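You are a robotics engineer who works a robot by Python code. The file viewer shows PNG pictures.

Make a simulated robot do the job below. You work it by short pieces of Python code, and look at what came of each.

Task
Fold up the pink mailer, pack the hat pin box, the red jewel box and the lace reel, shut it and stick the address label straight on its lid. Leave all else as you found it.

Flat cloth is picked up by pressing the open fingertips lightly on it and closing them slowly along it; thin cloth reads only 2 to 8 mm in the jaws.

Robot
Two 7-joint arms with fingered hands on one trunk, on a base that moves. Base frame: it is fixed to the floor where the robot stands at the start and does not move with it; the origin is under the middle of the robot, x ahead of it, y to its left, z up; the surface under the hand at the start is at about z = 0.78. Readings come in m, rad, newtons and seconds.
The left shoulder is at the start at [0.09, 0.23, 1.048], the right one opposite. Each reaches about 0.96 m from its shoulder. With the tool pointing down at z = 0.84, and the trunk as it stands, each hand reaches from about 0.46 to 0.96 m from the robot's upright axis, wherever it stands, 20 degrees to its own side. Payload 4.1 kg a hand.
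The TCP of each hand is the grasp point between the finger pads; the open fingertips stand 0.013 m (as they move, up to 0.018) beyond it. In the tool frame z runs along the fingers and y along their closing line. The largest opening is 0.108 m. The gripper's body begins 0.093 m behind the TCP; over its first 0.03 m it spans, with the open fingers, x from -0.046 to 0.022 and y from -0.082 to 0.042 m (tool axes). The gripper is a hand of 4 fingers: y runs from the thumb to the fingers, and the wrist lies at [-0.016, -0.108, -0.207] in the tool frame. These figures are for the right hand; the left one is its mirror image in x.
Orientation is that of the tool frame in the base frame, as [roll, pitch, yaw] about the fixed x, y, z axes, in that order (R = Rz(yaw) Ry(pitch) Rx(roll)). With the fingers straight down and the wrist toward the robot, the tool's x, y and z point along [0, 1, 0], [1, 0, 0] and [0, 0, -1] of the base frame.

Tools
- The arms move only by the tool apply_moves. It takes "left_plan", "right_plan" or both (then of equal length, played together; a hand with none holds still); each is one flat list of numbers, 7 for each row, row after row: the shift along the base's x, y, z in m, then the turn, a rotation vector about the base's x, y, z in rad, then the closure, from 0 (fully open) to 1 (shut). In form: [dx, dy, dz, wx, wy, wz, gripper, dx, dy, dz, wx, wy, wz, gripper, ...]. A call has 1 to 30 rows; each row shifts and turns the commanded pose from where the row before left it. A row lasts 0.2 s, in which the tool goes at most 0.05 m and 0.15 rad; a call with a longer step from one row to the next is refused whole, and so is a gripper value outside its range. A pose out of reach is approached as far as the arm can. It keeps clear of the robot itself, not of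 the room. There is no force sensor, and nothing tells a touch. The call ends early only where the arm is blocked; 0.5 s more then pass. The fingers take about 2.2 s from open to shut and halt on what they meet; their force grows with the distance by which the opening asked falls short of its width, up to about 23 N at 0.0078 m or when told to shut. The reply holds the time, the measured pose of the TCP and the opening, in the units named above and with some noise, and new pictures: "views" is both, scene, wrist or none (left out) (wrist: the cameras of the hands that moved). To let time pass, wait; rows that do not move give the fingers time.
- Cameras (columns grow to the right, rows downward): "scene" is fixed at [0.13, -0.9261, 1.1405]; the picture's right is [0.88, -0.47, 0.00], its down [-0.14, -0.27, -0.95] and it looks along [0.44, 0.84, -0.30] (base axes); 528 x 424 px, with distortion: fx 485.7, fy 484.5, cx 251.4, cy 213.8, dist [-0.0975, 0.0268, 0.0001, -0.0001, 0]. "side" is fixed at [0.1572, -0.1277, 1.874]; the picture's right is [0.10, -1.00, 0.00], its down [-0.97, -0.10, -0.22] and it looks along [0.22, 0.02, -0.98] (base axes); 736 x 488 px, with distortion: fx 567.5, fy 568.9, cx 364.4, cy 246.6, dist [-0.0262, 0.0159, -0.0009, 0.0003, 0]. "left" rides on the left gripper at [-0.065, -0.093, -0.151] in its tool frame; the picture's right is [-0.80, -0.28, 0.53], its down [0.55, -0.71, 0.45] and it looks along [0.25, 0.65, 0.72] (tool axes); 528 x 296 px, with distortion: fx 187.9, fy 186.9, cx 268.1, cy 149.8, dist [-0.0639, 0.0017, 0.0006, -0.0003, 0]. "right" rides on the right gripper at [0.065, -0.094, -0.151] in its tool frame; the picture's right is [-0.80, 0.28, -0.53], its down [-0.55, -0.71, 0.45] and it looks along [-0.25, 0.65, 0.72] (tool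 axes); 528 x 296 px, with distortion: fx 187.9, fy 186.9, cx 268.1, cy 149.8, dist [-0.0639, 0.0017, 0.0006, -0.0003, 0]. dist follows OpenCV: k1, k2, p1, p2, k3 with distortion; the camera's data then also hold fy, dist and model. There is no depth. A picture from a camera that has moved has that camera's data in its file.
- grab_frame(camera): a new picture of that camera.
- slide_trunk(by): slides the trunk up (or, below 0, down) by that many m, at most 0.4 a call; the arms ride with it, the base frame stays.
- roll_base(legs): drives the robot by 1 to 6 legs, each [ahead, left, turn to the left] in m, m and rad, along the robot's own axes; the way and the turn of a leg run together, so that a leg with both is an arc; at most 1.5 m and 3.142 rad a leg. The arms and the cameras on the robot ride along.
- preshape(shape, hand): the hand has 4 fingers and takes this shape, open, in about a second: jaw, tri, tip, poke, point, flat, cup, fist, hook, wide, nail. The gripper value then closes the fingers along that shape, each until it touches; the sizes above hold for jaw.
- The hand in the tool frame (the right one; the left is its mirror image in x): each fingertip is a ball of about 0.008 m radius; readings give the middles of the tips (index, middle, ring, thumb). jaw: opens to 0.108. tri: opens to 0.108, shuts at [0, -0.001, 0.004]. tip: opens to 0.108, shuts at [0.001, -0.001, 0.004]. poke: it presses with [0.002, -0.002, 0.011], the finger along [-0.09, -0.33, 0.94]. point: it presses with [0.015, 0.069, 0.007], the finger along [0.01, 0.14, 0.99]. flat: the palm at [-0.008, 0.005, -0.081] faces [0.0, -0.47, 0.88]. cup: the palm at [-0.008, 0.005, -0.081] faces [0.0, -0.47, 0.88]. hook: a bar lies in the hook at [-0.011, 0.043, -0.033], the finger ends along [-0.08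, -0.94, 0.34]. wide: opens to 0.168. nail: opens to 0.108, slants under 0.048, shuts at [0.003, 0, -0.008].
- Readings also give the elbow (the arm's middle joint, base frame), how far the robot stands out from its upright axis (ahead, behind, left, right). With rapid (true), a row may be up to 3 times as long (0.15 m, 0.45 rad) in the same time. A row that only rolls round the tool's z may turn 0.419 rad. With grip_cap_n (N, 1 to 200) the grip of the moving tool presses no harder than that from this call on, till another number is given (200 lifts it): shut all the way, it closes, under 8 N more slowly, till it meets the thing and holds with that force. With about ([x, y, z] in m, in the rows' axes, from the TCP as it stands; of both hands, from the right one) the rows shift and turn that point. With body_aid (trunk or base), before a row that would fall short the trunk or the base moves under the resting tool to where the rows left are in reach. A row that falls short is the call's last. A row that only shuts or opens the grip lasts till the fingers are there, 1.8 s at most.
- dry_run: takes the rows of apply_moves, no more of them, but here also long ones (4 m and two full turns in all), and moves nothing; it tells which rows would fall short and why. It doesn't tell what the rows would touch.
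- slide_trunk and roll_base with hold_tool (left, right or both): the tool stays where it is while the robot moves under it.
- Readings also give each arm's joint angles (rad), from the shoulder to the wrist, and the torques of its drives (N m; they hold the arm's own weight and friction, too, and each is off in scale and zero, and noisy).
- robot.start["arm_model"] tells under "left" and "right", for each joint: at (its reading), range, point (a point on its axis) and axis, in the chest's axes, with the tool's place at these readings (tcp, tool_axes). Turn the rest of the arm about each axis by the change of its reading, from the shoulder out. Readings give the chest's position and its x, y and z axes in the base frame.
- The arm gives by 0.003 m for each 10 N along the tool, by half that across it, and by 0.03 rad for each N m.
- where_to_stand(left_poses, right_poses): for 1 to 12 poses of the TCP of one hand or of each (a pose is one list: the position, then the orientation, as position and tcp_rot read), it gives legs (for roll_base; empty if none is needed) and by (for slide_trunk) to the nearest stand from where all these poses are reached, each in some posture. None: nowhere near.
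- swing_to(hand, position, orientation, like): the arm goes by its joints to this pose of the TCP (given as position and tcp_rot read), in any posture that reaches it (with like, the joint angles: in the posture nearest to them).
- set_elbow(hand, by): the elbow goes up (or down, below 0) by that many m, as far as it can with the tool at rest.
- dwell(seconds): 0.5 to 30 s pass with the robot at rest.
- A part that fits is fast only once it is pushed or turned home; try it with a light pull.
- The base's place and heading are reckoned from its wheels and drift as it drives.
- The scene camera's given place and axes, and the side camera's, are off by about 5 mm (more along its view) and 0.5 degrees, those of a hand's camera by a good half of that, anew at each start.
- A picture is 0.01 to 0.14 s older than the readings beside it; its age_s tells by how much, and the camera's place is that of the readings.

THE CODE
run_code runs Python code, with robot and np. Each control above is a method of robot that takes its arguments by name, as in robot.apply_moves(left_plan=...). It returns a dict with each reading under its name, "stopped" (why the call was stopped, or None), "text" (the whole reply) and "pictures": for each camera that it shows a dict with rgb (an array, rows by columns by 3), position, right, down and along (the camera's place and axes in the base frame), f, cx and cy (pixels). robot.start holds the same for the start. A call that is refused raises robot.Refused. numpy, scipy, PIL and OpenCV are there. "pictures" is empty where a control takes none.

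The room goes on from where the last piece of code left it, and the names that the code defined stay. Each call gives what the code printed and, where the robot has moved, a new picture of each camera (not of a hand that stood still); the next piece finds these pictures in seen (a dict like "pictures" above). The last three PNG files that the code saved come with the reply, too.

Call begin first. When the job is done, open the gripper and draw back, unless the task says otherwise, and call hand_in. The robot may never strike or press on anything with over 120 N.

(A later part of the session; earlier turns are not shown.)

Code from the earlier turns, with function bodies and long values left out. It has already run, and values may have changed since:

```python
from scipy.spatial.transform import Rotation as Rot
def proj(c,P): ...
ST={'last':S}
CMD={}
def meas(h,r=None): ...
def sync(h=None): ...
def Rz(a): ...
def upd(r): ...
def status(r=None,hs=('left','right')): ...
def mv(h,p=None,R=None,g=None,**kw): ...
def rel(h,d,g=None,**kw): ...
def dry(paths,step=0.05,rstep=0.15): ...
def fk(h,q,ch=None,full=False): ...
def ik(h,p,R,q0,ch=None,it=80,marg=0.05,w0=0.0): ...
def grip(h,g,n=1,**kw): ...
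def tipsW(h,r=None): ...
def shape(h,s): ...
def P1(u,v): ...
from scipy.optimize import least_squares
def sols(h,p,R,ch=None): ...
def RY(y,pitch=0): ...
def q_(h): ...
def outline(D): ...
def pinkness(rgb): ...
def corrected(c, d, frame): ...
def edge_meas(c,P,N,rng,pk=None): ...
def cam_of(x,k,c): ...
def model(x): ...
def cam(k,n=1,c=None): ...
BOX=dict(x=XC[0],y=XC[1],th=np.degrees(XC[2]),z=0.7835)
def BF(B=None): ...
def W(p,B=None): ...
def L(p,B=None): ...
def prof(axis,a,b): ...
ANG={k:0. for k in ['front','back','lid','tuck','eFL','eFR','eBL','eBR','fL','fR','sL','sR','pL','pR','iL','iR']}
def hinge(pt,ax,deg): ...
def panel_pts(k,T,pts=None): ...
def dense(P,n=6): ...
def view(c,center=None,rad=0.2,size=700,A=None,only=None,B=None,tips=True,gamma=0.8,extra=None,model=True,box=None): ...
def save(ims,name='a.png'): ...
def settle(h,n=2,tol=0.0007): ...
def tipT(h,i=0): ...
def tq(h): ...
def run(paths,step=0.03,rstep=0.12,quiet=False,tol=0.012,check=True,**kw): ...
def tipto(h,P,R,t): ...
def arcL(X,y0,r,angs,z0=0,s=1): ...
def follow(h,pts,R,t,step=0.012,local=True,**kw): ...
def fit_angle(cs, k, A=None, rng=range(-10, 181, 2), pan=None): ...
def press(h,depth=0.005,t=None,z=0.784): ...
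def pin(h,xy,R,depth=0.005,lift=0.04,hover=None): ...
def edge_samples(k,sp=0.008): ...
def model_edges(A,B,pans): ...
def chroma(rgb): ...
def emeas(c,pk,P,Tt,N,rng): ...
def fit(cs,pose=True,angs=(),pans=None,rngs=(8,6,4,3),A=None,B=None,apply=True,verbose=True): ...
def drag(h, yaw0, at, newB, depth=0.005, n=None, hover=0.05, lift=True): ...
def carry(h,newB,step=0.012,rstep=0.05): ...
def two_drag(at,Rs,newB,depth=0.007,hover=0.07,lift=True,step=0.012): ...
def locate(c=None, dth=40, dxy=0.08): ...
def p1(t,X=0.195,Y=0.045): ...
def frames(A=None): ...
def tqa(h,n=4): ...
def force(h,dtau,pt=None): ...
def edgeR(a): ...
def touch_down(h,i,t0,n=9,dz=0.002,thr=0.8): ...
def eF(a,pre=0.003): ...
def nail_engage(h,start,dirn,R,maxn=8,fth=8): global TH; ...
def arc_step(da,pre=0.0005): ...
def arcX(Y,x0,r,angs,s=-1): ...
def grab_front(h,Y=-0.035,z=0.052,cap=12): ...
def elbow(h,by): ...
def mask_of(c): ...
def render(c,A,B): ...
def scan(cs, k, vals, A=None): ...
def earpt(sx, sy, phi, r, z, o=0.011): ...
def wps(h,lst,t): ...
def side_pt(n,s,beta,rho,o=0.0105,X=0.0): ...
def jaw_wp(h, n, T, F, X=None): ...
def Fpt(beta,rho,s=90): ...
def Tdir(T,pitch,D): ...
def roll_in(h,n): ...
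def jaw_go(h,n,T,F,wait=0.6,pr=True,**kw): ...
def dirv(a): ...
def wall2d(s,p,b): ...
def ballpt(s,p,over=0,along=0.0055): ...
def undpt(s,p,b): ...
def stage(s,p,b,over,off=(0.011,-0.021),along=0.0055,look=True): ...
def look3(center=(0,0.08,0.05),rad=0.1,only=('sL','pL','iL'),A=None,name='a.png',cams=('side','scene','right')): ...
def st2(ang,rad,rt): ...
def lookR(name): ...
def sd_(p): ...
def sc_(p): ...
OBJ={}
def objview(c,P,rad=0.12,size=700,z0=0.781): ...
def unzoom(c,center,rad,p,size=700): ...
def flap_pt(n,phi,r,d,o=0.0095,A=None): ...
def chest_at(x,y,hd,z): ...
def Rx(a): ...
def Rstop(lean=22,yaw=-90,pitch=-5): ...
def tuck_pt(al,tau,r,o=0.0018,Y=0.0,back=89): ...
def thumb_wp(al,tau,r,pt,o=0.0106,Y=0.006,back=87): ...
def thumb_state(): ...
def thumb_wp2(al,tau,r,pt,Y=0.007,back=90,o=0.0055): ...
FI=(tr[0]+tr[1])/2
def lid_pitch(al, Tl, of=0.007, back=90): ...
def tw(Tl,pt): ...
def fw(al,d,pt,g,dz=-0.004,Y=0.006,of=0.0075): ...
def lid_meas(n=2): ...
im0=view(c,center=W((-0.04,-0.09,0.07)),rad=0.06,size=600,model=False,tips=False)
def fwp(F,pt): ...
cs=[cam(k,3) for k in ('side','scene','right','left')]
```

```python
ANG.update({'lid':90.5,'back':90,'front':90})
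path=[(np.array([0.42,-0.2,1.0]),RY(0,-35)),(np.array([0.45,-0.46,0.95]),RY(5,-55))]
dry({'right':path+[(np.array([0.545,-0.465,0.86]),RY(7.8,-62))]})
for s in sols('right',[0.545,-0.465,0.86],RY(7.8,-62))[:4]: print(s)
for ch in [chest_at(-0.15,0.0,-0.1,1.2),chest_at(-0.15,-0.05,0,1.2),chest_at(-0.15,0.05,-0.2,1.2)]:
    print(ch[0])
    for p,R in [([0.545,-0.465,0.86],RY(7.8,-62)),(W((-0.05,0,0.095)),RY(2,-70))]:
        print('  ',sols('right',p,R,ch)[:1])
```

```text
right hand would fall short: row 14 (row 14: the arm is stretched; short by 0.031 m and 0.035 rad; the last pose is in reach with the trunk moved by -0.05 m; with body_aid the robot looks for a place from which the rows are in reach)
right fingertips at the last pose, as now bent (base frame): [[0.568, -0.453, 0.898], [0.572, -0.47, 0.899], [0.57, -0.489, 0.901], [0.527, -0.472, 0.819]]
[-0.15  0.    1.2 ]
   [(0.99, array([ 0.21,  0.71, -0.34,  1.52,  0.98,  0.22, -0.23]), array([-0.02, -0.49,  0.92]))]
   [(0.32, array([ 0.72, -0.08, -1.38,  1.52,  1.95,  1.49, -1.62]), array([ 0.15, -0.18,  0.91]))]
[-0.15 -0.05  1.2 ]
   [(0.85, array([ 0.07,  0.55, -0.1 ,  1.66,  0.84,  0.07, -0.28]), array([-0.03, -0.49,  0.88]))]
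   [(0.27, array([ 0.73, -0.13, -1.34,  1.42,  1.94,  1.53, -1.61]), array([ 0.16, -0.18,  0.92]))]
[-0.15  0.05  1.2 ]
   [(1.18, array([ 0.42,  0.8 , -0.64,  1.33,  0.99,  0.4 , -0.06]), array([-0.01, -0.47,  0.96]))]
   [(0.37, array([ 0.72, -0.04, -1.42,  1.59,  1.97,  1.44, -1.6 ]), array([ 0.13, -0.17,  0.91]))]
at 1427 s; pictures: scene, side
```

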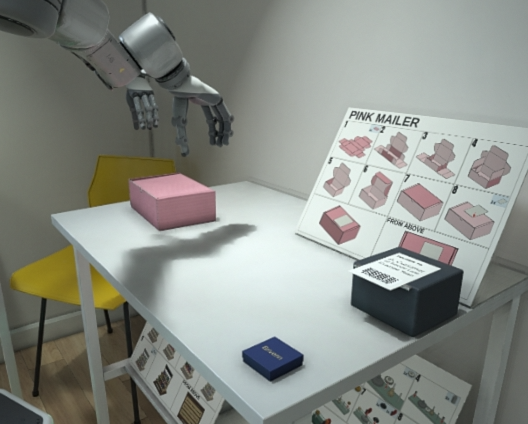

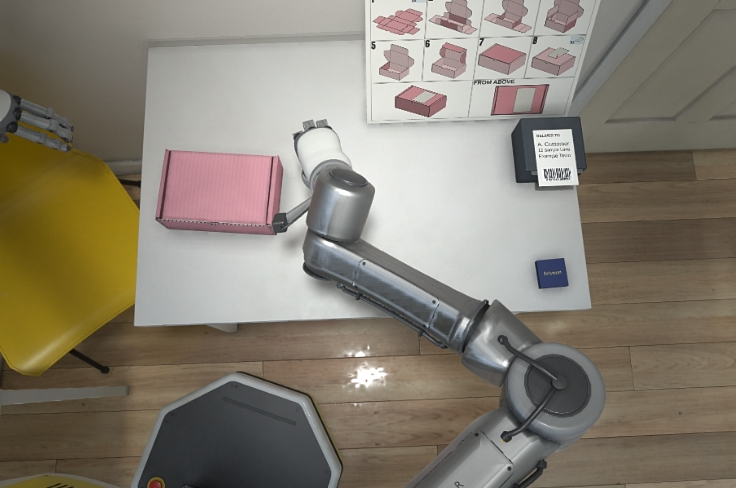

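```python
r=robot.roll_base(legs=[[0.02,-0.108,0.0]]); upd(r); sync(); print(r.get('stopped'),ST['last']['robot x, y, heading'])
r=robot.slide_trunk(by=-0.04); upd(r); sync(); status()
cs=[cam(k,3) for k in ('side','scene','right','left')]
fit(cs[:2],angs=(),pans=['back','sR','pR','sL','pL','front'],rngs=(4,3,2),apply=False)
fit(cs[2:3],angs=(),pans=['back','sR','pR','sL','pL','front'],rngs=(6,4,3,2),apply=False)
path=[(np.array([0.42,-0.3,1.0]),RY(0,-35)),(np.array([0.46,-0.50,0.93]),RY(5,-50))]
run({'right':path})
cs=[cam(k,4) for k in ('side','scene','right')]
save([view(c,center=(0.56,-0.46,0.85),rad=0.1,size=600,model=False,extra=OBJ['label']) for c in cs],'a.png')
```

```text
None [-0.1555, 0.0773, -0.223]
left p [0.4873 0.3701 0.923 ] err [0. 0. 0.] rerr [0. 0. 0.] w 0.1074 jaw q [ 1.22  1.48 -1.88  1.44 -0.23  0.9   1.2 ]
right p [ 0.4745 -0.1269  0.9402] err [0. 0. 0.] rerr [0. 0. 0.] w 0.0769 jaw q [ 1.22  0.89 -1.45  1.96  0.69 -0.83  1.06]
fit n [118, 126] med 0.10 {'x': 0.4747, 'y': 0.1821, 'th': 1.9875, 'z': 0.7835} {}
fit n [120] med 0.20 {'x': 0.4763, 'y': 0.1812, 'th': 1.8061, 'z': 0.7835} {}
right p [ 0.4616 -0.4994  0.9312] err [1.6 0.6 1.2] rerr [-0.   0.2  0.2] w 0.0769 jaw q [ 0.23  0.78 -0.2   1.34 -0.67  0.27  1.46]
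at 1434 s; pictures: scene, right, left, side, a.png
```

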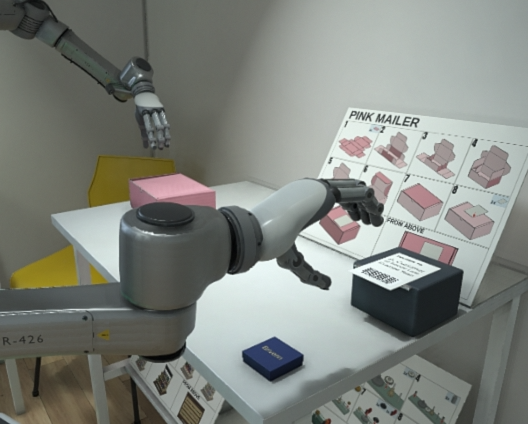

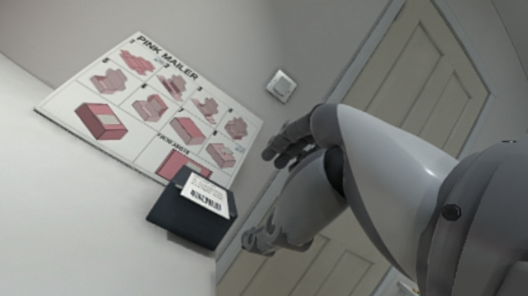

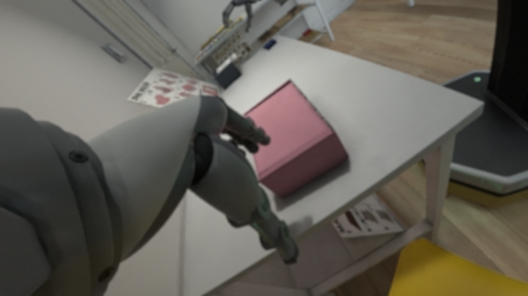

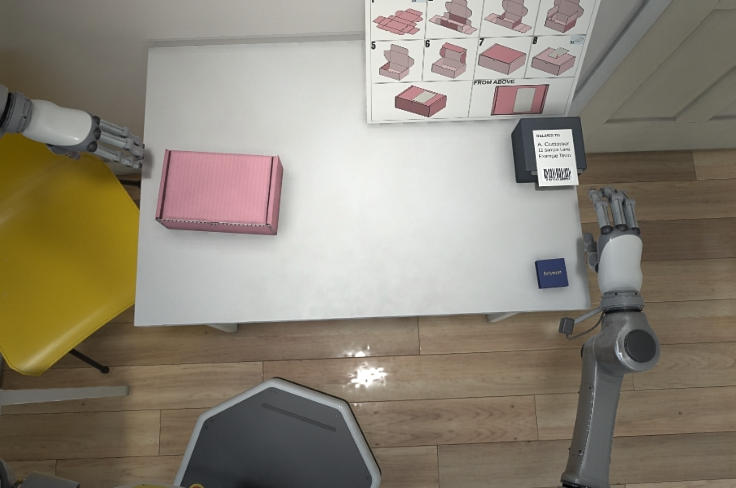

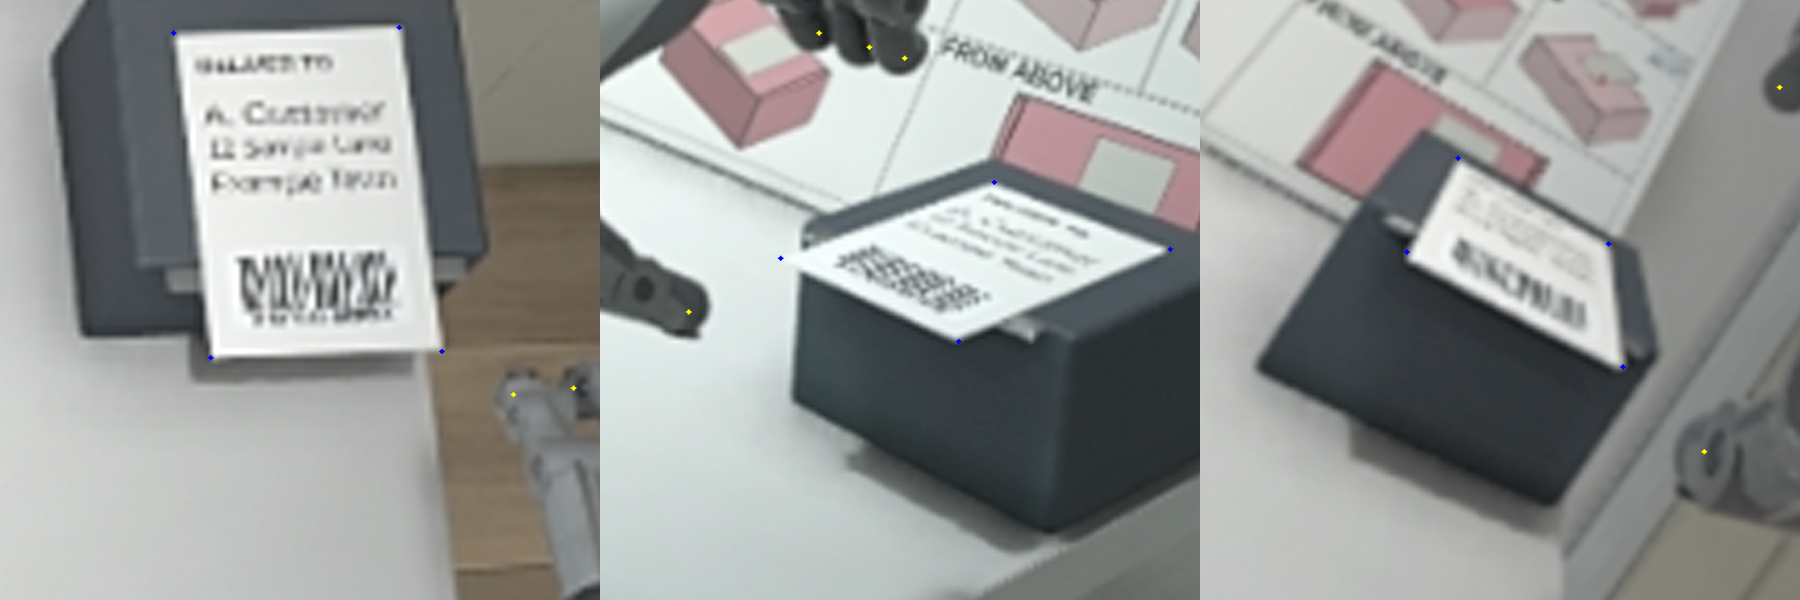

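```python
c=cam('side',10); c2=cam('scene',8)
save([view(c,box=(480,70,560,125),size=550,model=False,tips=False,gamma=1.2),view(c,box=(385,70,465,125),size=550,model=False,tips=False,gamma=1.2)],'a.png')
save([view(c2,box=(430,180,510,245),size=550,model=False,tips=False,gamma=1.2),view(c,box=(520,35,600,90),size=550,model=False,tips=False,gamma=1.2)],'b.png')
p,R,Pj,Aj=fk('right',q_('right'),None,True); print(Pj.round(3)); print(Aj.round(2))
cs_=cam('scene'); 
for s in (-0.1,-0.05,0,0.05,0.1): print(s,proj(cs_,Pj[5]+s*Aj[5]).round(0))
```

```text
[[-0.125 -0.096  1.229]
 [-0.137 -0.169  1.23 ]
 [-0.131 -0.252  1.15 ]
 [-0.088 -0.446  0.968]
 [ 0.01  -0.487  0.938]
 [ 0.234 -0.534  0.984]
 [ 0.289 -0.529  0.981]]
[[-0.21 -0.93  0.3 ]
 [-0.96  0.15 -0.22]
 [ 0.05 -0.72 -0.69]
 [-0.06 -0.69  0.72]
 [ 0.98 -0.18 -0.08]
 [ 0.06 -0.1   0.99]
 [ 0.99  0.09 -0.05]]
-0.1 [[159. 343.]]
-0.05 [[161. 298.]]
0 [[163. 250.]]
0.05 [[165. 197.]]
0.1 [[168. 139.]]
at 1434 s; pictures: a.png, b.png
```

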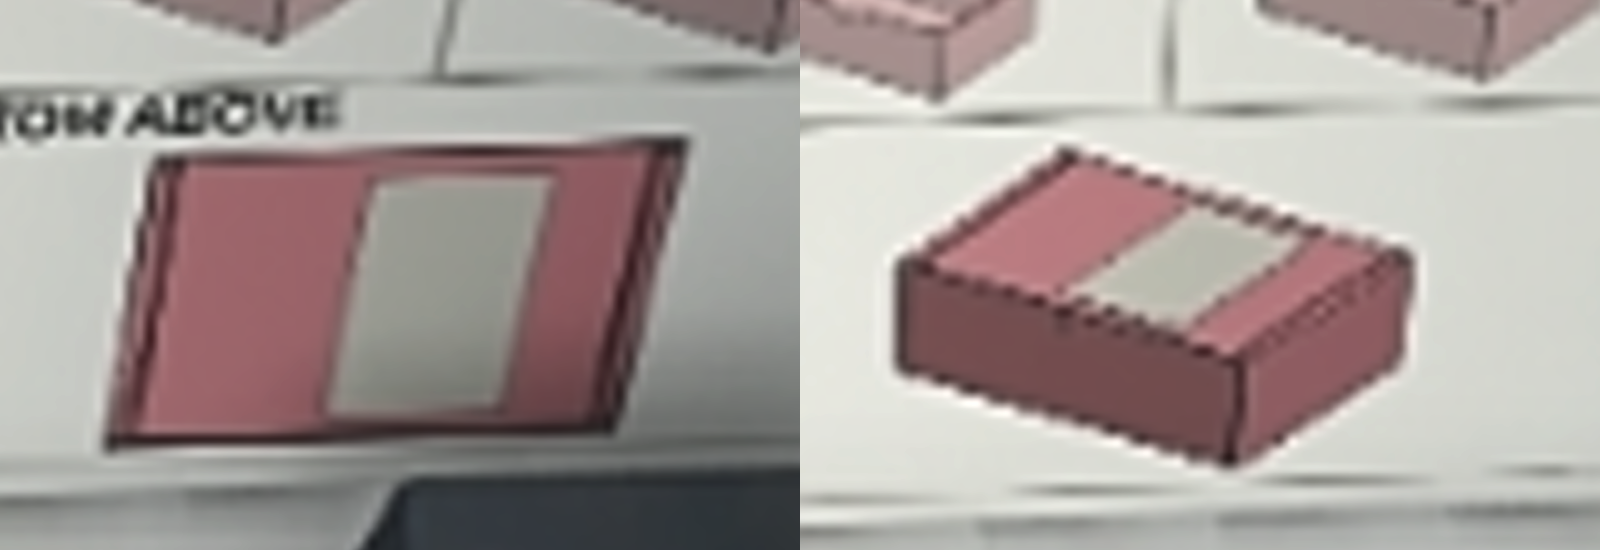

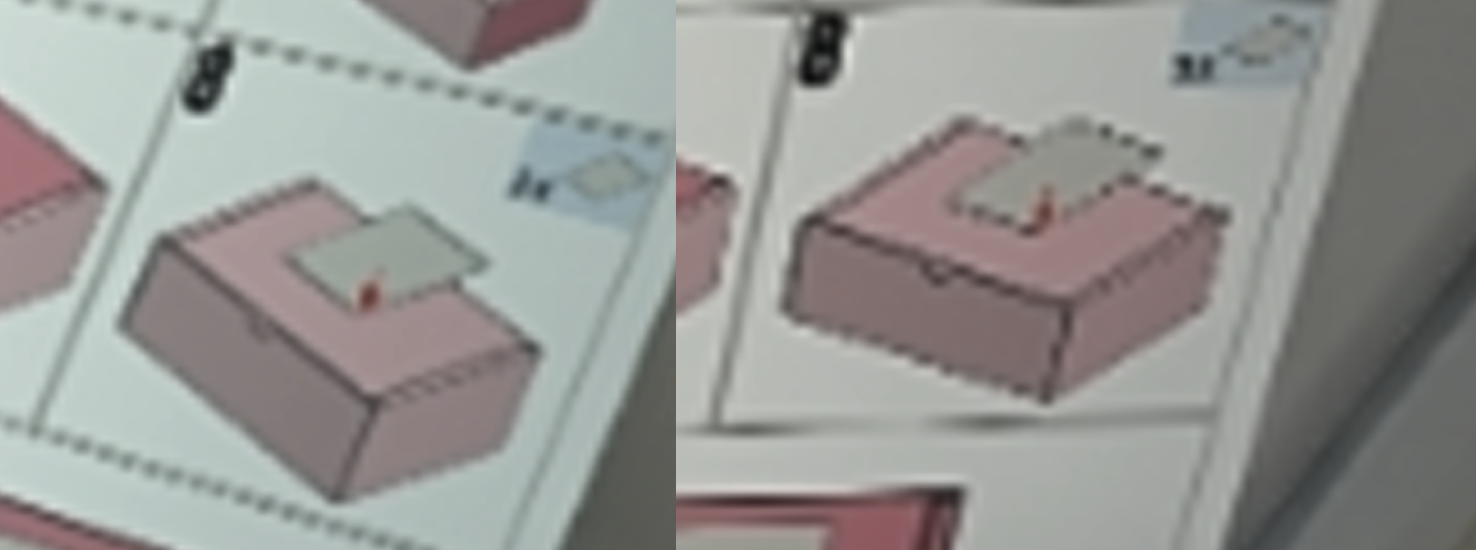

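```python
def wrist_low(h,q=None,ch=None):
    q=q_(h) if q is None else q
    p,R,P,A=fk(h,q,ch,True); a=A[5]; rad=0.046*np.sqrt(1-a[2]**2)
    e=[P[5]+0.04*a,P[5]-0.11*a]; k=int(np.argmin([x[2] for x in e]))
    return (e[k]-[0,0,rad]).round(3),a.round(2),P[3].round(2)
print(wrist_low('right'))
lab=OBJ['label']; fc=(lab[2]+lab[3])/2; ax=(lab[0]+lab[1])/2-fc; ax/=np.linalg.norm(ax); print(fc,ax,np.degrees(np.arctan2(ax[1],ax[0])))
pp=fc+0.012*ax
def family(h,p,R,q0,ch=None,n=14,st=0.12):
    q,e=ik(h,p,R,np.array(q0),ch,it=60,marg=0.0); out=[]
    for sg in (-1,1):
        qq=q.copy(); prev=None
        for i in range(n):
            _,_,P,A=fk(h,qq,ch,True); J=np.r_[np.cross(A,p-P).T,A.T]; v=np.linalg.svd(J)[2][-1]
            if prev is None: v=v*sg
            elif v@prev<0: v=-v
            prev=v; qq,e=ik(h,p,R,qq+v*st*3,ch,it=20,marg=0.0)
            if e>2e-3: break
            out.append((sg*(i+1),qq.copy()))
    out.append((0,q)); out.sort(key=lambda o:o[0]); return out
for k,q in family('right',pp,RY(7.8,-55),q_('right'),n=9): print(k,q.round(2),wrist_low('right',q))
```

```text
(array([ 0.227, -0.522,  0.869]), array([ 0.06, -0.1 ,  0.99]), array([-0.09, -0.45,  0.97]))
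[ 0.5387 -0.4663  0.8584] [0.9906 0.1367 0.0046] 7.858950668225583
-9 [ 0.87  0.97 -1.48  1.22  1.62  0.71 -0.13] (array([ 0.329, -0.551,  0.838]), array([ 0.14, -0.98, -0.13]), array([ 0.06, -0.48,  1.1 ]))
-8 [ 0.74  0.94 -1.22  1.22  1.45  0.58 -0.13] (array([ 0.329, -0.551,  0.838]), array([ 0.14, -0.98, -0.13]), array([ 0.03, -0.48,  1.07]))
-7 [ 0.63  0.89 -1.    1.2   1.25  0.47 -0.06] (array([ 0.329, -0.552,  0.84 ]), array([ 0.14, -0.99, -0.06]), array([ 0.02, -0.47,  1.04]))
-6 [ 0.56  0.82 -0.83  1.17  1.    0.4   0.06] (array([ 0.309, -0.403,  0.836]), array([ 0.13, -0.99,  0.06]), array([ 0.01, -0.45,  1.02]))
-5 [ 0.51  0.76 -0.71  1.13  0.73  0.37  0.23] (array([ 0.31 , -0.406,  0.819]), array([ 0.12, -0.97,  0.23]), array([ 0.01, -0.44,  0.99]))
-4 [ 0.49  0.7  -0.6   1.07  0.46  0.37  0.42] (array([ 0.311, -0.412,  0.802]), array([ 0.11, -0.91,  0.41]), array([ 0.01, -0.42,  0.98]))
-3 [ 0.47  0.64 -0.5   1.01  0.18  0.39  0.6 ] (array([ 0.313, -0.422,  0.788]), array([ 0.09, -0.82,  0.57]), array([ 0.01, -0.41,  0.97]))
-2 [ 0.46  0.58 -0.37  0.94 -0.09  0.43  0.78] (array([ 0.315, -0.434,  0.779]), array([ 0.07, -0.71,  0.7 ]), array([ 0.02, -0.39,  0.95]))
-1 [ 0.46  0.51 -0.23  0.88 -0.36  0.49  0.92] (array([ 0.317, -0.446,  0.773]), array([ 0.05, -0.6 ,  0.8 ]), array([ 0.02, -0.37,  0.95]))
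0 [ 0.47  0.44 -0.06  0.83 -0.63  0.56  1.04] (array([ 0.319, -0.457,  0.77 ]), array([ 0.04, -0.5 ,  0.86]), array([ 0.03, -0.36,  0.94]))
1 [ 0.49  0.37  0.14  0.79 -0.89  0.64  1.13] (array([ 0.32 , -0.465,  0.769]), array([ 0.03, -0.42,  0.91]), array([ 0.04, -0.34,  0.93]))
2 [ 0.52  0.3   0.35  0.77 -1.14  0.73  1.19] (array([ 0.321, -0.471,  0.769]), array([ 0.02, -0.37,  0.93]), array([ 0.06, -0.32,  0.93]))
3 [ 0.56  0.23  0.58  0.75 -1.39  0.83  1.23] (array([ 0.322, -0.475,  0.769]), array([ 0.01, -0.34,  0.94]), array([ 0.07, -0.3 ,  0.93]))
4 [ 0.61  0.16  0.82  0.75 -1.62  0.93  1.23] (array([ 0.322, -0.475,  0.769]), array([ 0.01, -0.33,  0.94]), array([ 0.09, -0.28,  0.94]))
5 [ 0.68  0.11  1.07  0.76 -1.84  1.03  1.22] (array([ 0.322, -0.474,  0.769]), array([ 0.01, -0.35,  0.94]), array([ 0.11, -0.27,  0.95]))
6 [ 0.76  0.07  1.32  0.78 -2.06  1.12  1.18] (array([ 0.321, -0.47 ,  0.769]), array([ 0.02, -0.38,  0.92]), array([ 0.13, -0.25,  0.96]))
7 [ 0.85  0.04  1.58  0.81 -2.26  1.22  1.13] (array([ 0.32 , -0.465,  0.769]), array([ 0.03, -0.43,  0.9 ]), array([ 0.15, -0.24,  0.98]))
8 [ 0.94  0.04  1.84  0.84 -2.47  1.3   1.06] (array([ 0.319, -0.458,  0.77 ]), array([ 0.04, -0.49,  0.87]), array([ 0.17, -0.24,  1.  ]))
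9 [ 1.04  0.05  2.09  0.87 -2.67  1.37  0.97] (array([ 0.318, -0.45 ,  0.772]), array([ 0.05, -0.56,  0.82]), array([ 0.19, -0.24,  1.02]))
at 1434 s; pictures: none, as the robot has not moved
```

```python
shape('right','tri'); 
grip('right',1.0,1,grip_cap_n=10); upd(robot.dwell(seconds=1.0))
tc=np.mean([np.array(upd(robot.dwell(seconds=0.5))['right_fingertips']) for i in range(4)],0); print(tc.round(4))
grip('right',0.65,1); upd(robot.dwell(seconds=0.5))
print(np.round(ST['last']['right_fingertips'],4))
Rp=RY(7.86,-56)
mv('right',pp-0.06*ax+[0,0,0.07],Rp)
elbow('right',0.16)
print(q_('right').round(2),wrist_low('right'))
```

```text
[[ 0.0102  0.0031  0.0044]
 [-0.0099  0.0004  0.0041]
 [-0.0268 -0.0041 -0.0711]
 [ 0.0017 -0.006   0.0022]]
[[ 0.0095  0.0253  0.0052]
 [-0.0091  0.0261  0.0045]
 [-0.0273 -0.0078 -0.0604]
 [-0.0016 -0.0269  0.0025]]
right p [ 0.4933 -0.473   0.9266] err [ 2.2 -0.2 -1.6] rerr [0.  0.4 0.3] w 0.0366 tri q [ 0.3   0.61 -0.1   1.23 -0.69  0.41  1.32]
right elbow [-0.0623, -0.5146, 1.0764] [ 0.47  1.1  -0.78  1.59  1.52  0.34 -0.35]
[ 0.47  1.1  -0.78  1.59  1.52  0.34 -0.35] (array([ 0.27 , -0.559,  0.899]), array([ 0.15, -0.93, -0.34]), array([-0.06, -0.51,  1.08]))
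at 1449 s; pictures: scene, right, side
```

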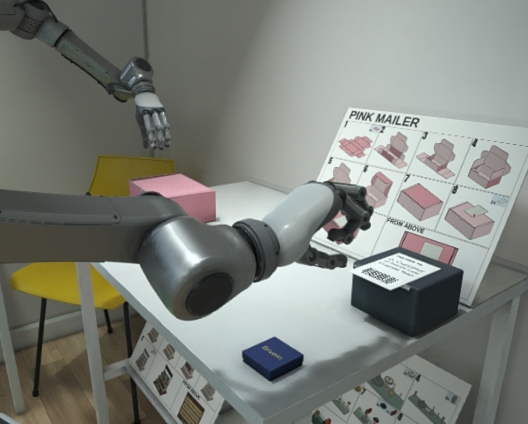

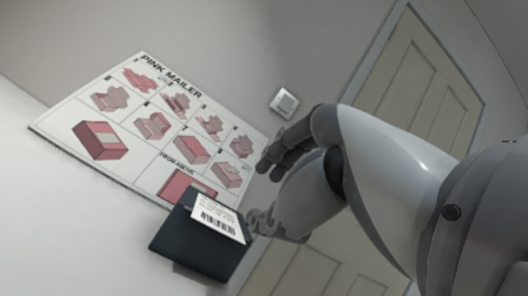

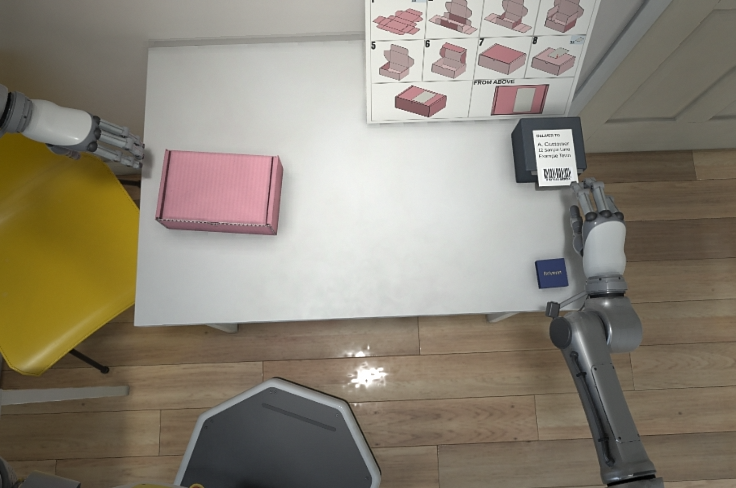

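```python
TC=np.array([0.0,0.0,0.0035])
def labpose(back,dz=0.0,R=None):
    R=Rp if R is None else R
    return (pp-back*ax+[0,0,dz]-R@TC,R)
run({'right':[labpose(0.05,0.035)]},step=0.015); print(wrist_low('right'))
run({'right':[labpose(0.04,0.0)]},step=0.012); print(wrist_low('right'))
settle('right')
cs=[cam(k,4) for k in ('side','scene','right')]
save([view(c,center=(0.54,-0.466,0.858),rad=0.07,size=600,model=False,extra=np.r_[OBJ['label'],[pp]]) for c in cs],'a.png')
print(tipsW('right').round(4),pp)
```

```text
right p [ 0.4997 -0.4721  0.8945] err [ 1.5 -0.2 -0.7] rerr [0.1 0.1 0.3] w 0.0366 tri q [ 0.49  1.04 -0.85  1.5   1.4   0.4  -0.25]
(array([ 0.277, -0.559,  0.87 ]), array([ 0.15, -0.96, -0.24]), array([-0.04, -0.5 ,  1.06]))
right p [ 0.5106 -0.4702  0.8608] err [2.5 0.3 0.6] rerr [-0.   0.1  0.3] w 0.0366 tri q [ 0.52  0.98 -0.94  1.37  1.29  0.48 -0.14]
(array([ 0.287, -0.557,  0.84 ]), array([ 0.15, -0.98, -0.14]), array([-0.02, -0.49,  1.05]))
[[ 0.5247 -0.4587  0.8787]
 [ 0.527  -0.4772  0.8798]
 [ 0.4574 -0.5049  0.8882]
 [ 0.4949 -0.4739  0.8371]] [ 0.5506 -0.4646  0.8584]
at 1452 s; pictures: scene, right, side, a.png
```

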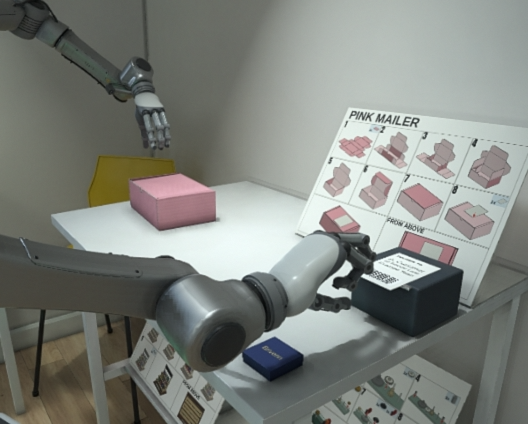

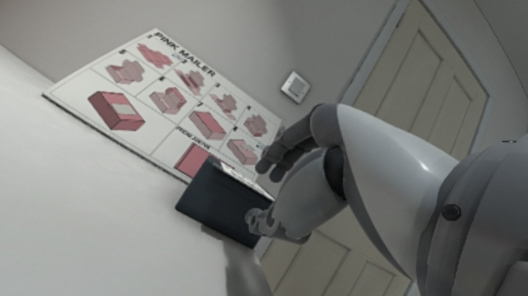

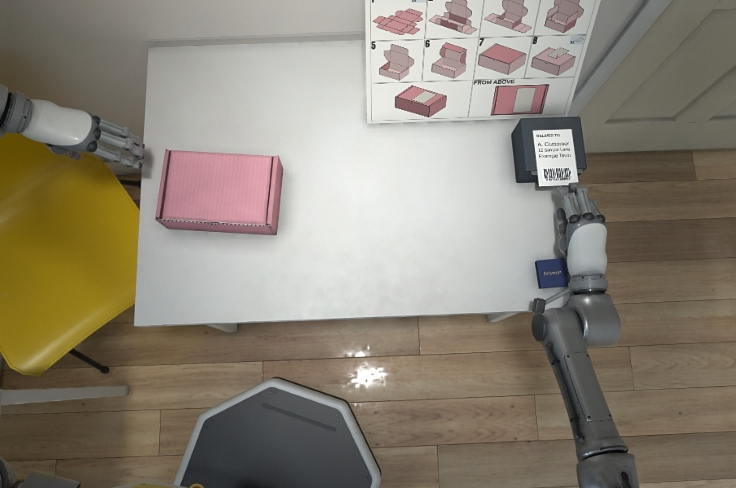

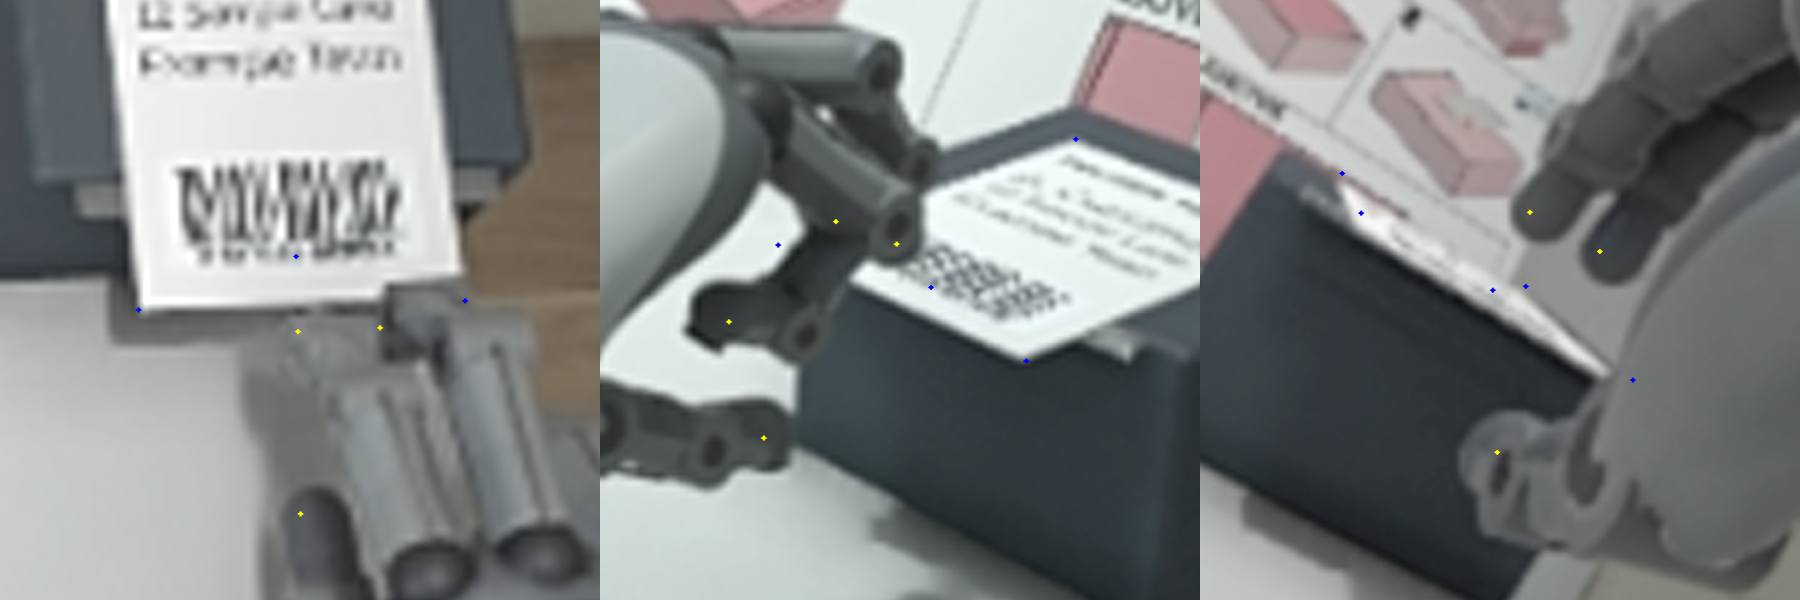

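```python
run({'right':[labpose(-0.002,-0.001)]},step=0.008); settle('right'); print(wrist_low('right'))
cs0=[cam(k,3) for k in ('side','scene','right')]
for g in (0.8,0.9,0.96,1.0): grip('right',g,1,grip_cap_n=10)
upd(robot.dwell(seconds=1.0)); status(hs=['right'])
cs=[cam(k,4) for k in ('side','scene','right')]
save([view(c,center=(0.56,-0.466,0.858),rad=0.08,size=600,model=False,extra=np.r_[OBJ['label'],[pp]]) for c in cs0],'b.png')
save([view(c,center=(0.56,-0.466,0.858),rad=0.08,size=600,model=False,extra=np.r_[OBJ['label'],[pp]]) for c in cs],'a.png')
print(np.round(ST['last']['right_fingertips'],4))
```

```text
right p [ 0.5494 -0.4634  0.8606] err [-0.3  1.4  1.2] rerr [ 0.   0.1 -0.1] w 0.0366 tri q [ 0.61  0.9  -0.97  1.24  1.26  0.46 -0.1 ]
(array([ 0.326, -0.55 ,  0.841]), array([ 0.14, -0.99, -0.09]), array([ 0.01, -0.47,  1.04]))
right p [ 0.5498 -0.4632  0.86  ] err [0.1 1.6 0.6] rerr [ 0.1 -0.2  0. ] w 0.0041 tri q [ 0.61  0.89 -0.98  1.23  1.25  0.48 -0.09]
[[ 0.0086  0.0072  0.0041]
 [-0.0106  0.0079  0.0029]
 [-0.0268 -0.0051 -0.071 ]
 [ 0.0013 -0.0087  0.0026]]
at 1460 s; pictures: scene, right, side, b.png, a.png
```

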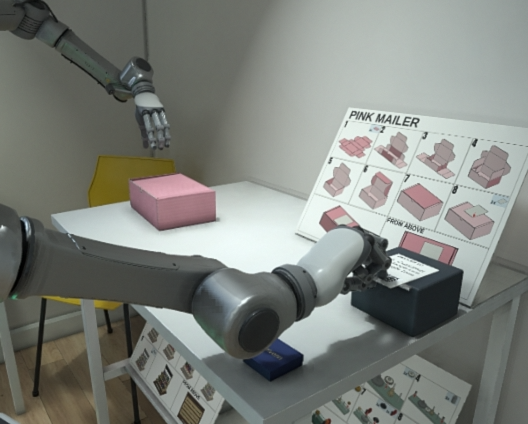

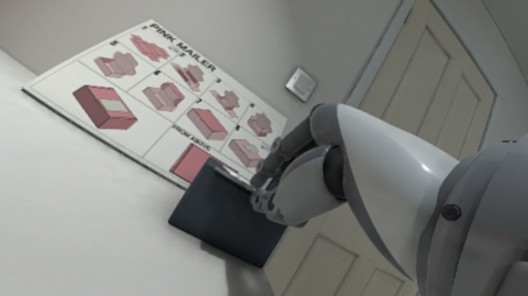

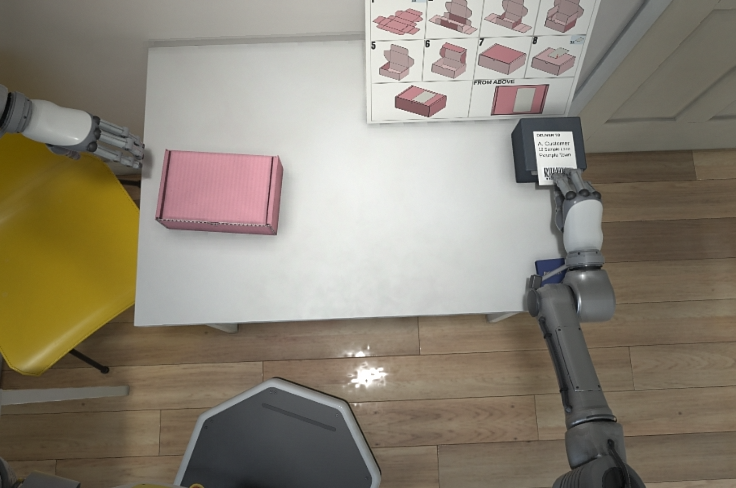

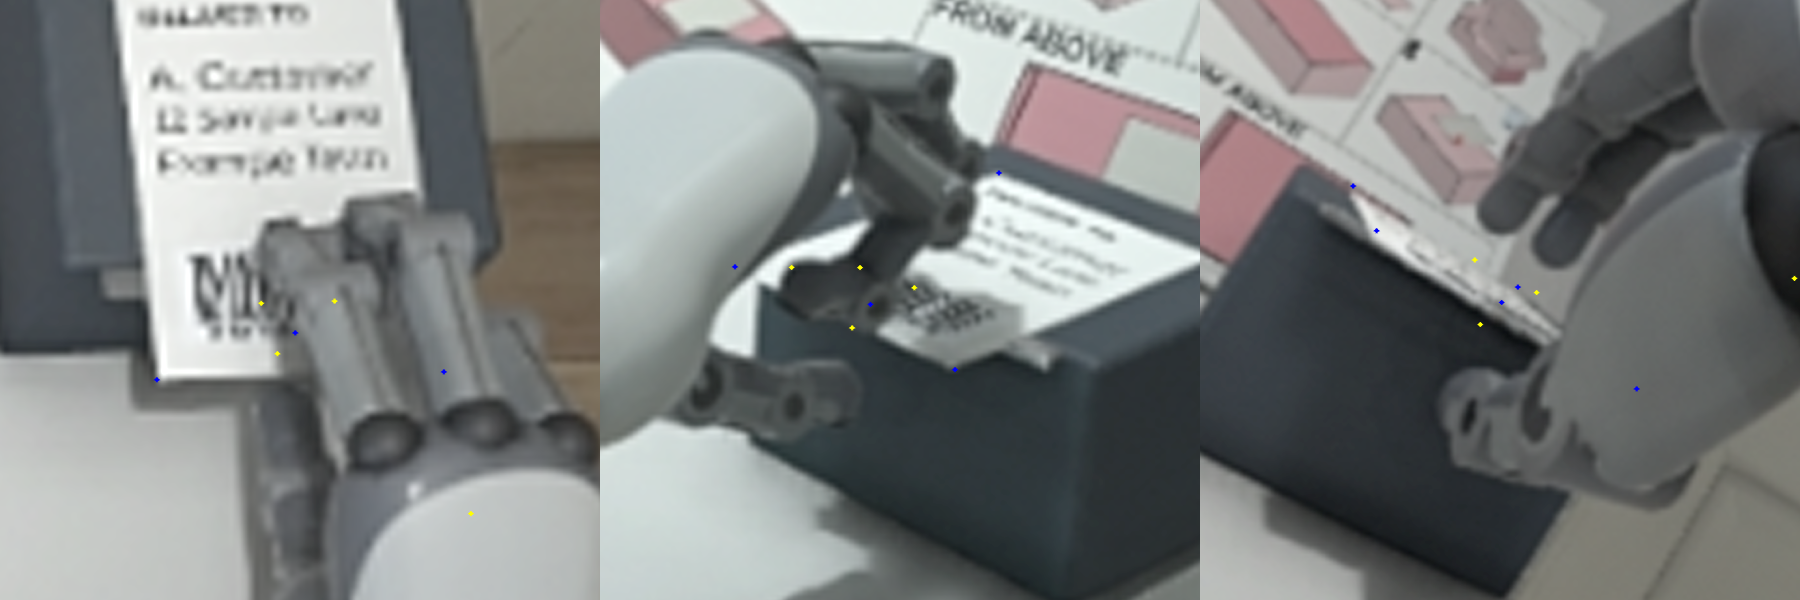

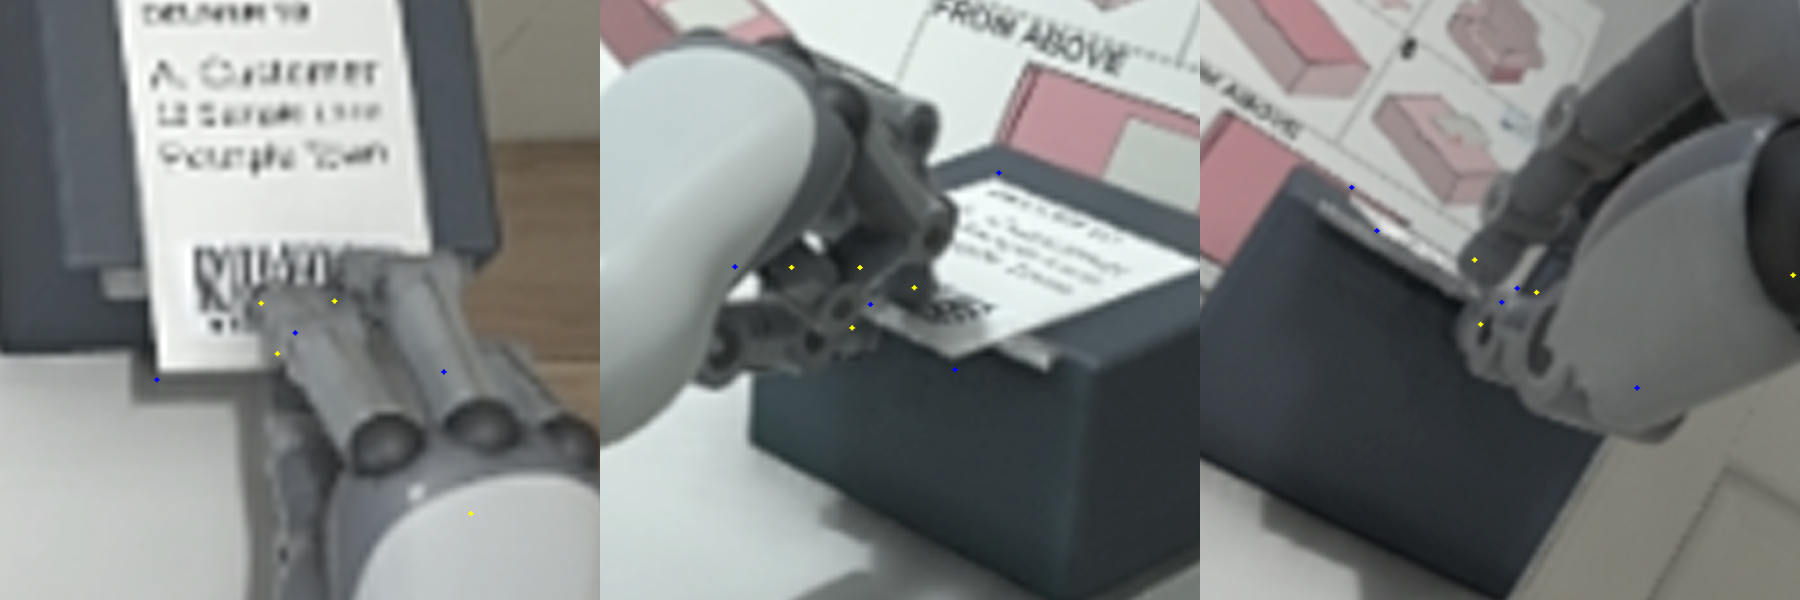

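```python
run({'right':[labpose(0.0,0.012,RY(7.86,-58)),labpose(0.006,0.03,RY(7.86,-62))]},step=0.004,rstep=0.03); print(wrist_low('right'))
cs=[cam(k,3) for k in ('side','scene','right')]
save([view(c,center=(0.57,-0.466,0.87),rad=0.09,size=600,model=False,extra=np.r_[OBJ['label'],[pp]]) for c in cs],'b.png')
run({'right':[labpose(0.02,0.06,RY(7.86,-68)),labpose(0.04,0.09,RY(7.86,-72))]},step=0.008,rstep=0.03); print(wrist_low('right'))
cs=[cam(k,4) for k in ('side','scene','right')]
save([view(c,center=(0.55,-0.466,0.92),rad=0.1,size=600,model=False) for c in cs],'a.png')
print(np.round(ST['last']['right_fingertips'],4))
```

```text
right p [ 0.5434 -0.4655  0.8918] err [1.8 0.4 1.7] rerr [-0.1  0.1 -0.2] w 0.0018 tri q [ 0.59  0.92 -0.95  1.29  1.26  0.56 -0.11]
(array([ 0.319, -0.55 ,  0.847]), array([ 0.15, -0.98, -0.1 ]), array([ 0.  , -0.48,  1.04]))
right p [ 0.5075 -0.4715  0.9488] err [-0.2 -0.9 -0.5] rerr [0.1 0.4 0.2] w 0.0014 tri q [ 0.51  1.01 -0.88  1.44  1.27  0.7  -0.14]
(array([ 0.288, -0.557,  0.863]), array([ 0.18, -0.97, -0.13]), array([-0.03, -0.5 ,  1.05]))
[[ 0.009   0.0055  0.0046]
 [-0.0085  0.0047  0.0034]
 [-0.0268 -0.0051 -0.071 ]
 [ 0.0014 -0.0075  0.0017]]
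at 1465 s; pictures: scene, right, side, b.png, a.png
```

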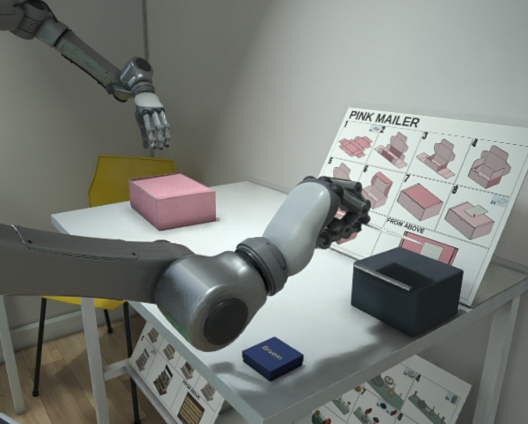

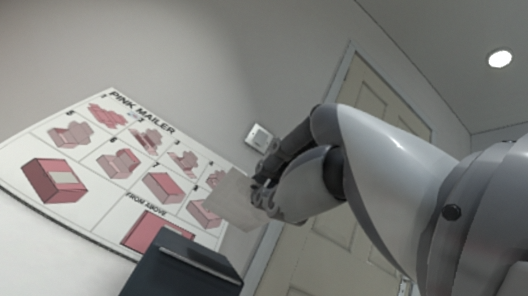

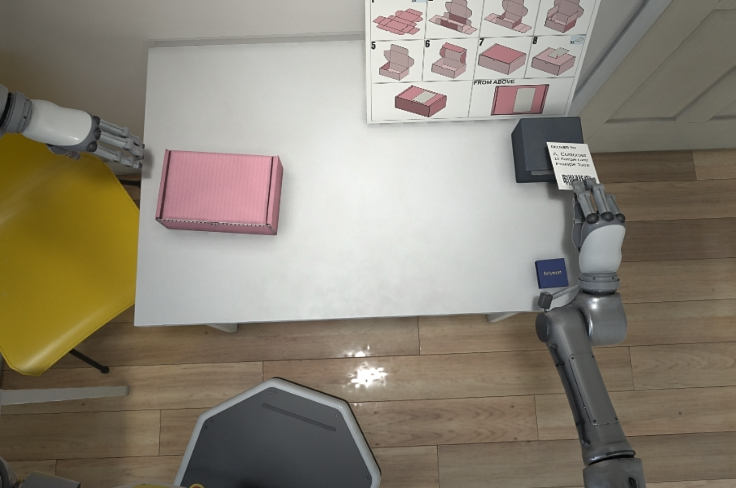

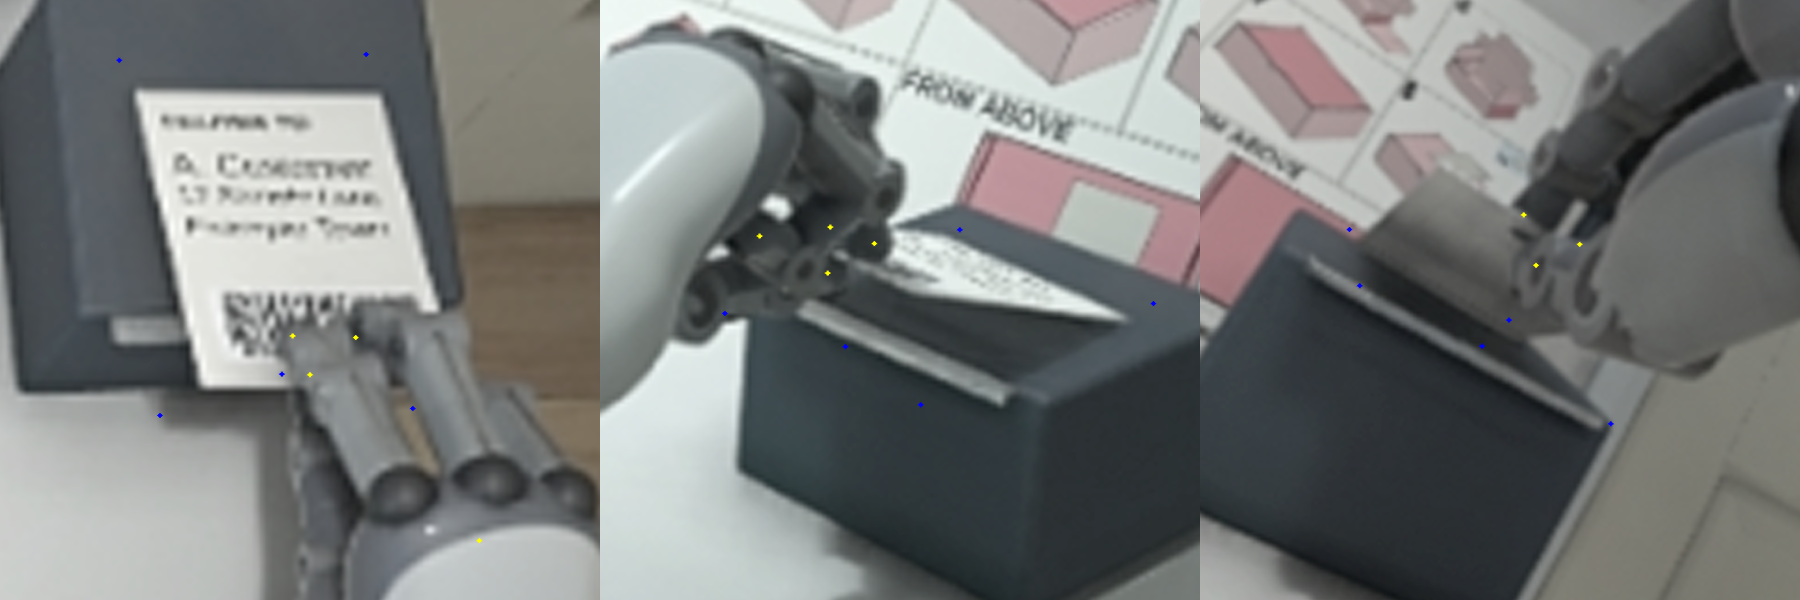

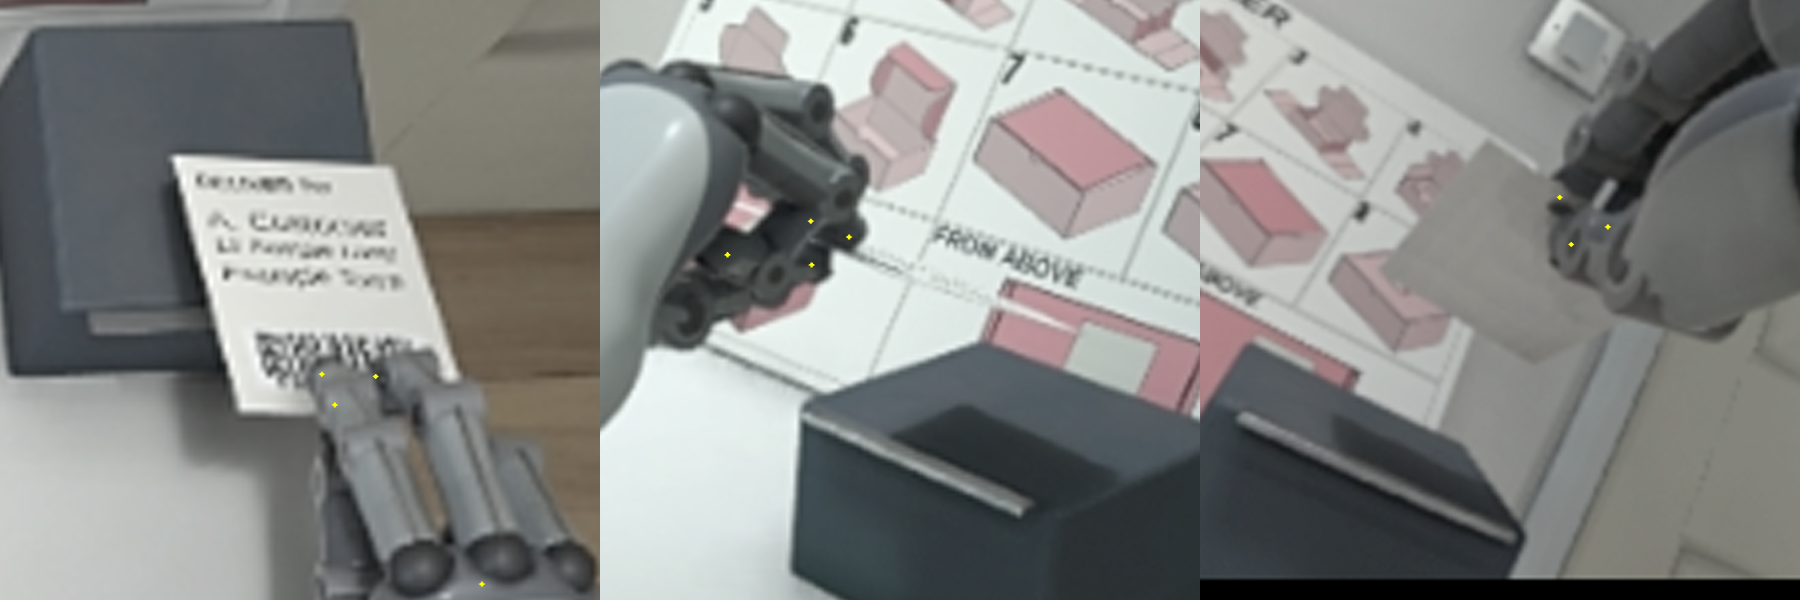

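```python
LW,LLn=0.077,0.115
CORN={'BL':(LLn/2,LW/2,0),'BR':(LLn/2,-LW/2,0),'FR':(-LLn/2,-LW/2,0),'FL':(-LLn/2,LW/2,0)}
cen=(0.55,-0.466,0.92)
obs=[(cs[0],'BL',(171,155)),(cs[0],'BR',(393,167)),(cs[0],'FL',(240,411)),(cs[2],'FL',(287,138)),(cs[2],'BL',(180,268)),(cs[2],'BR',(333,362)),(cs[1],'BR',(485,332))]
obs=[(c,k,unzoom(c,cen,0.1,px,600)) for c,k,px in obs]
def fit_label(obs,p0,R0):
    def res(x):
        R=Rot.from_rotvec(x[3:]).as_matrix()@R0
        return np.concatenate([np.ravel(proj(c,p0+x[:3]+R@np.array(CORN[k]))[0]-np.ravel(uv)) for c,k,uv in obs])
    s=least_squares(res,np.zeros(6)); print('res',s.fun.round(1))
    return p0+s.x[:3],Rot.from_rotvec(s.x[3:]).as_matrix()@R0
pm,Rm=meas('right')
pl,Rl=fit_label(obs,pm+Rm@[0,0,0.047],Rz(7.86)@Rot.from_euler('y',22,degrees=True).as_matrix())
print(pl.round(4),Rot.from_matrix(Rl).as_euler('ZYX',degrees=True).round(1))
LT=(Rm.T@(pl-pm),Rm.T@Rl); print(LT[0].round(4)); print(LT[1].round(3))
```

```text
res [-0.5  0.3 -0.9 -0.4 -0.8  1.1  0.2 -0.6 -0.7 -0.8  1.1 -0.4  2.   1.5]
[ 0.5509 -0.4671  0.9304] [ 5.8 21.7  3.1]
[-0.0018 -0.0037  0.0472]
[[-0.039  0.997 -0.067]
 [-0.059  0.065  0.996]
 [ 0.997  0.043  0.056]]
at 1465 s; pictures: none, as the robot has not moved
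```

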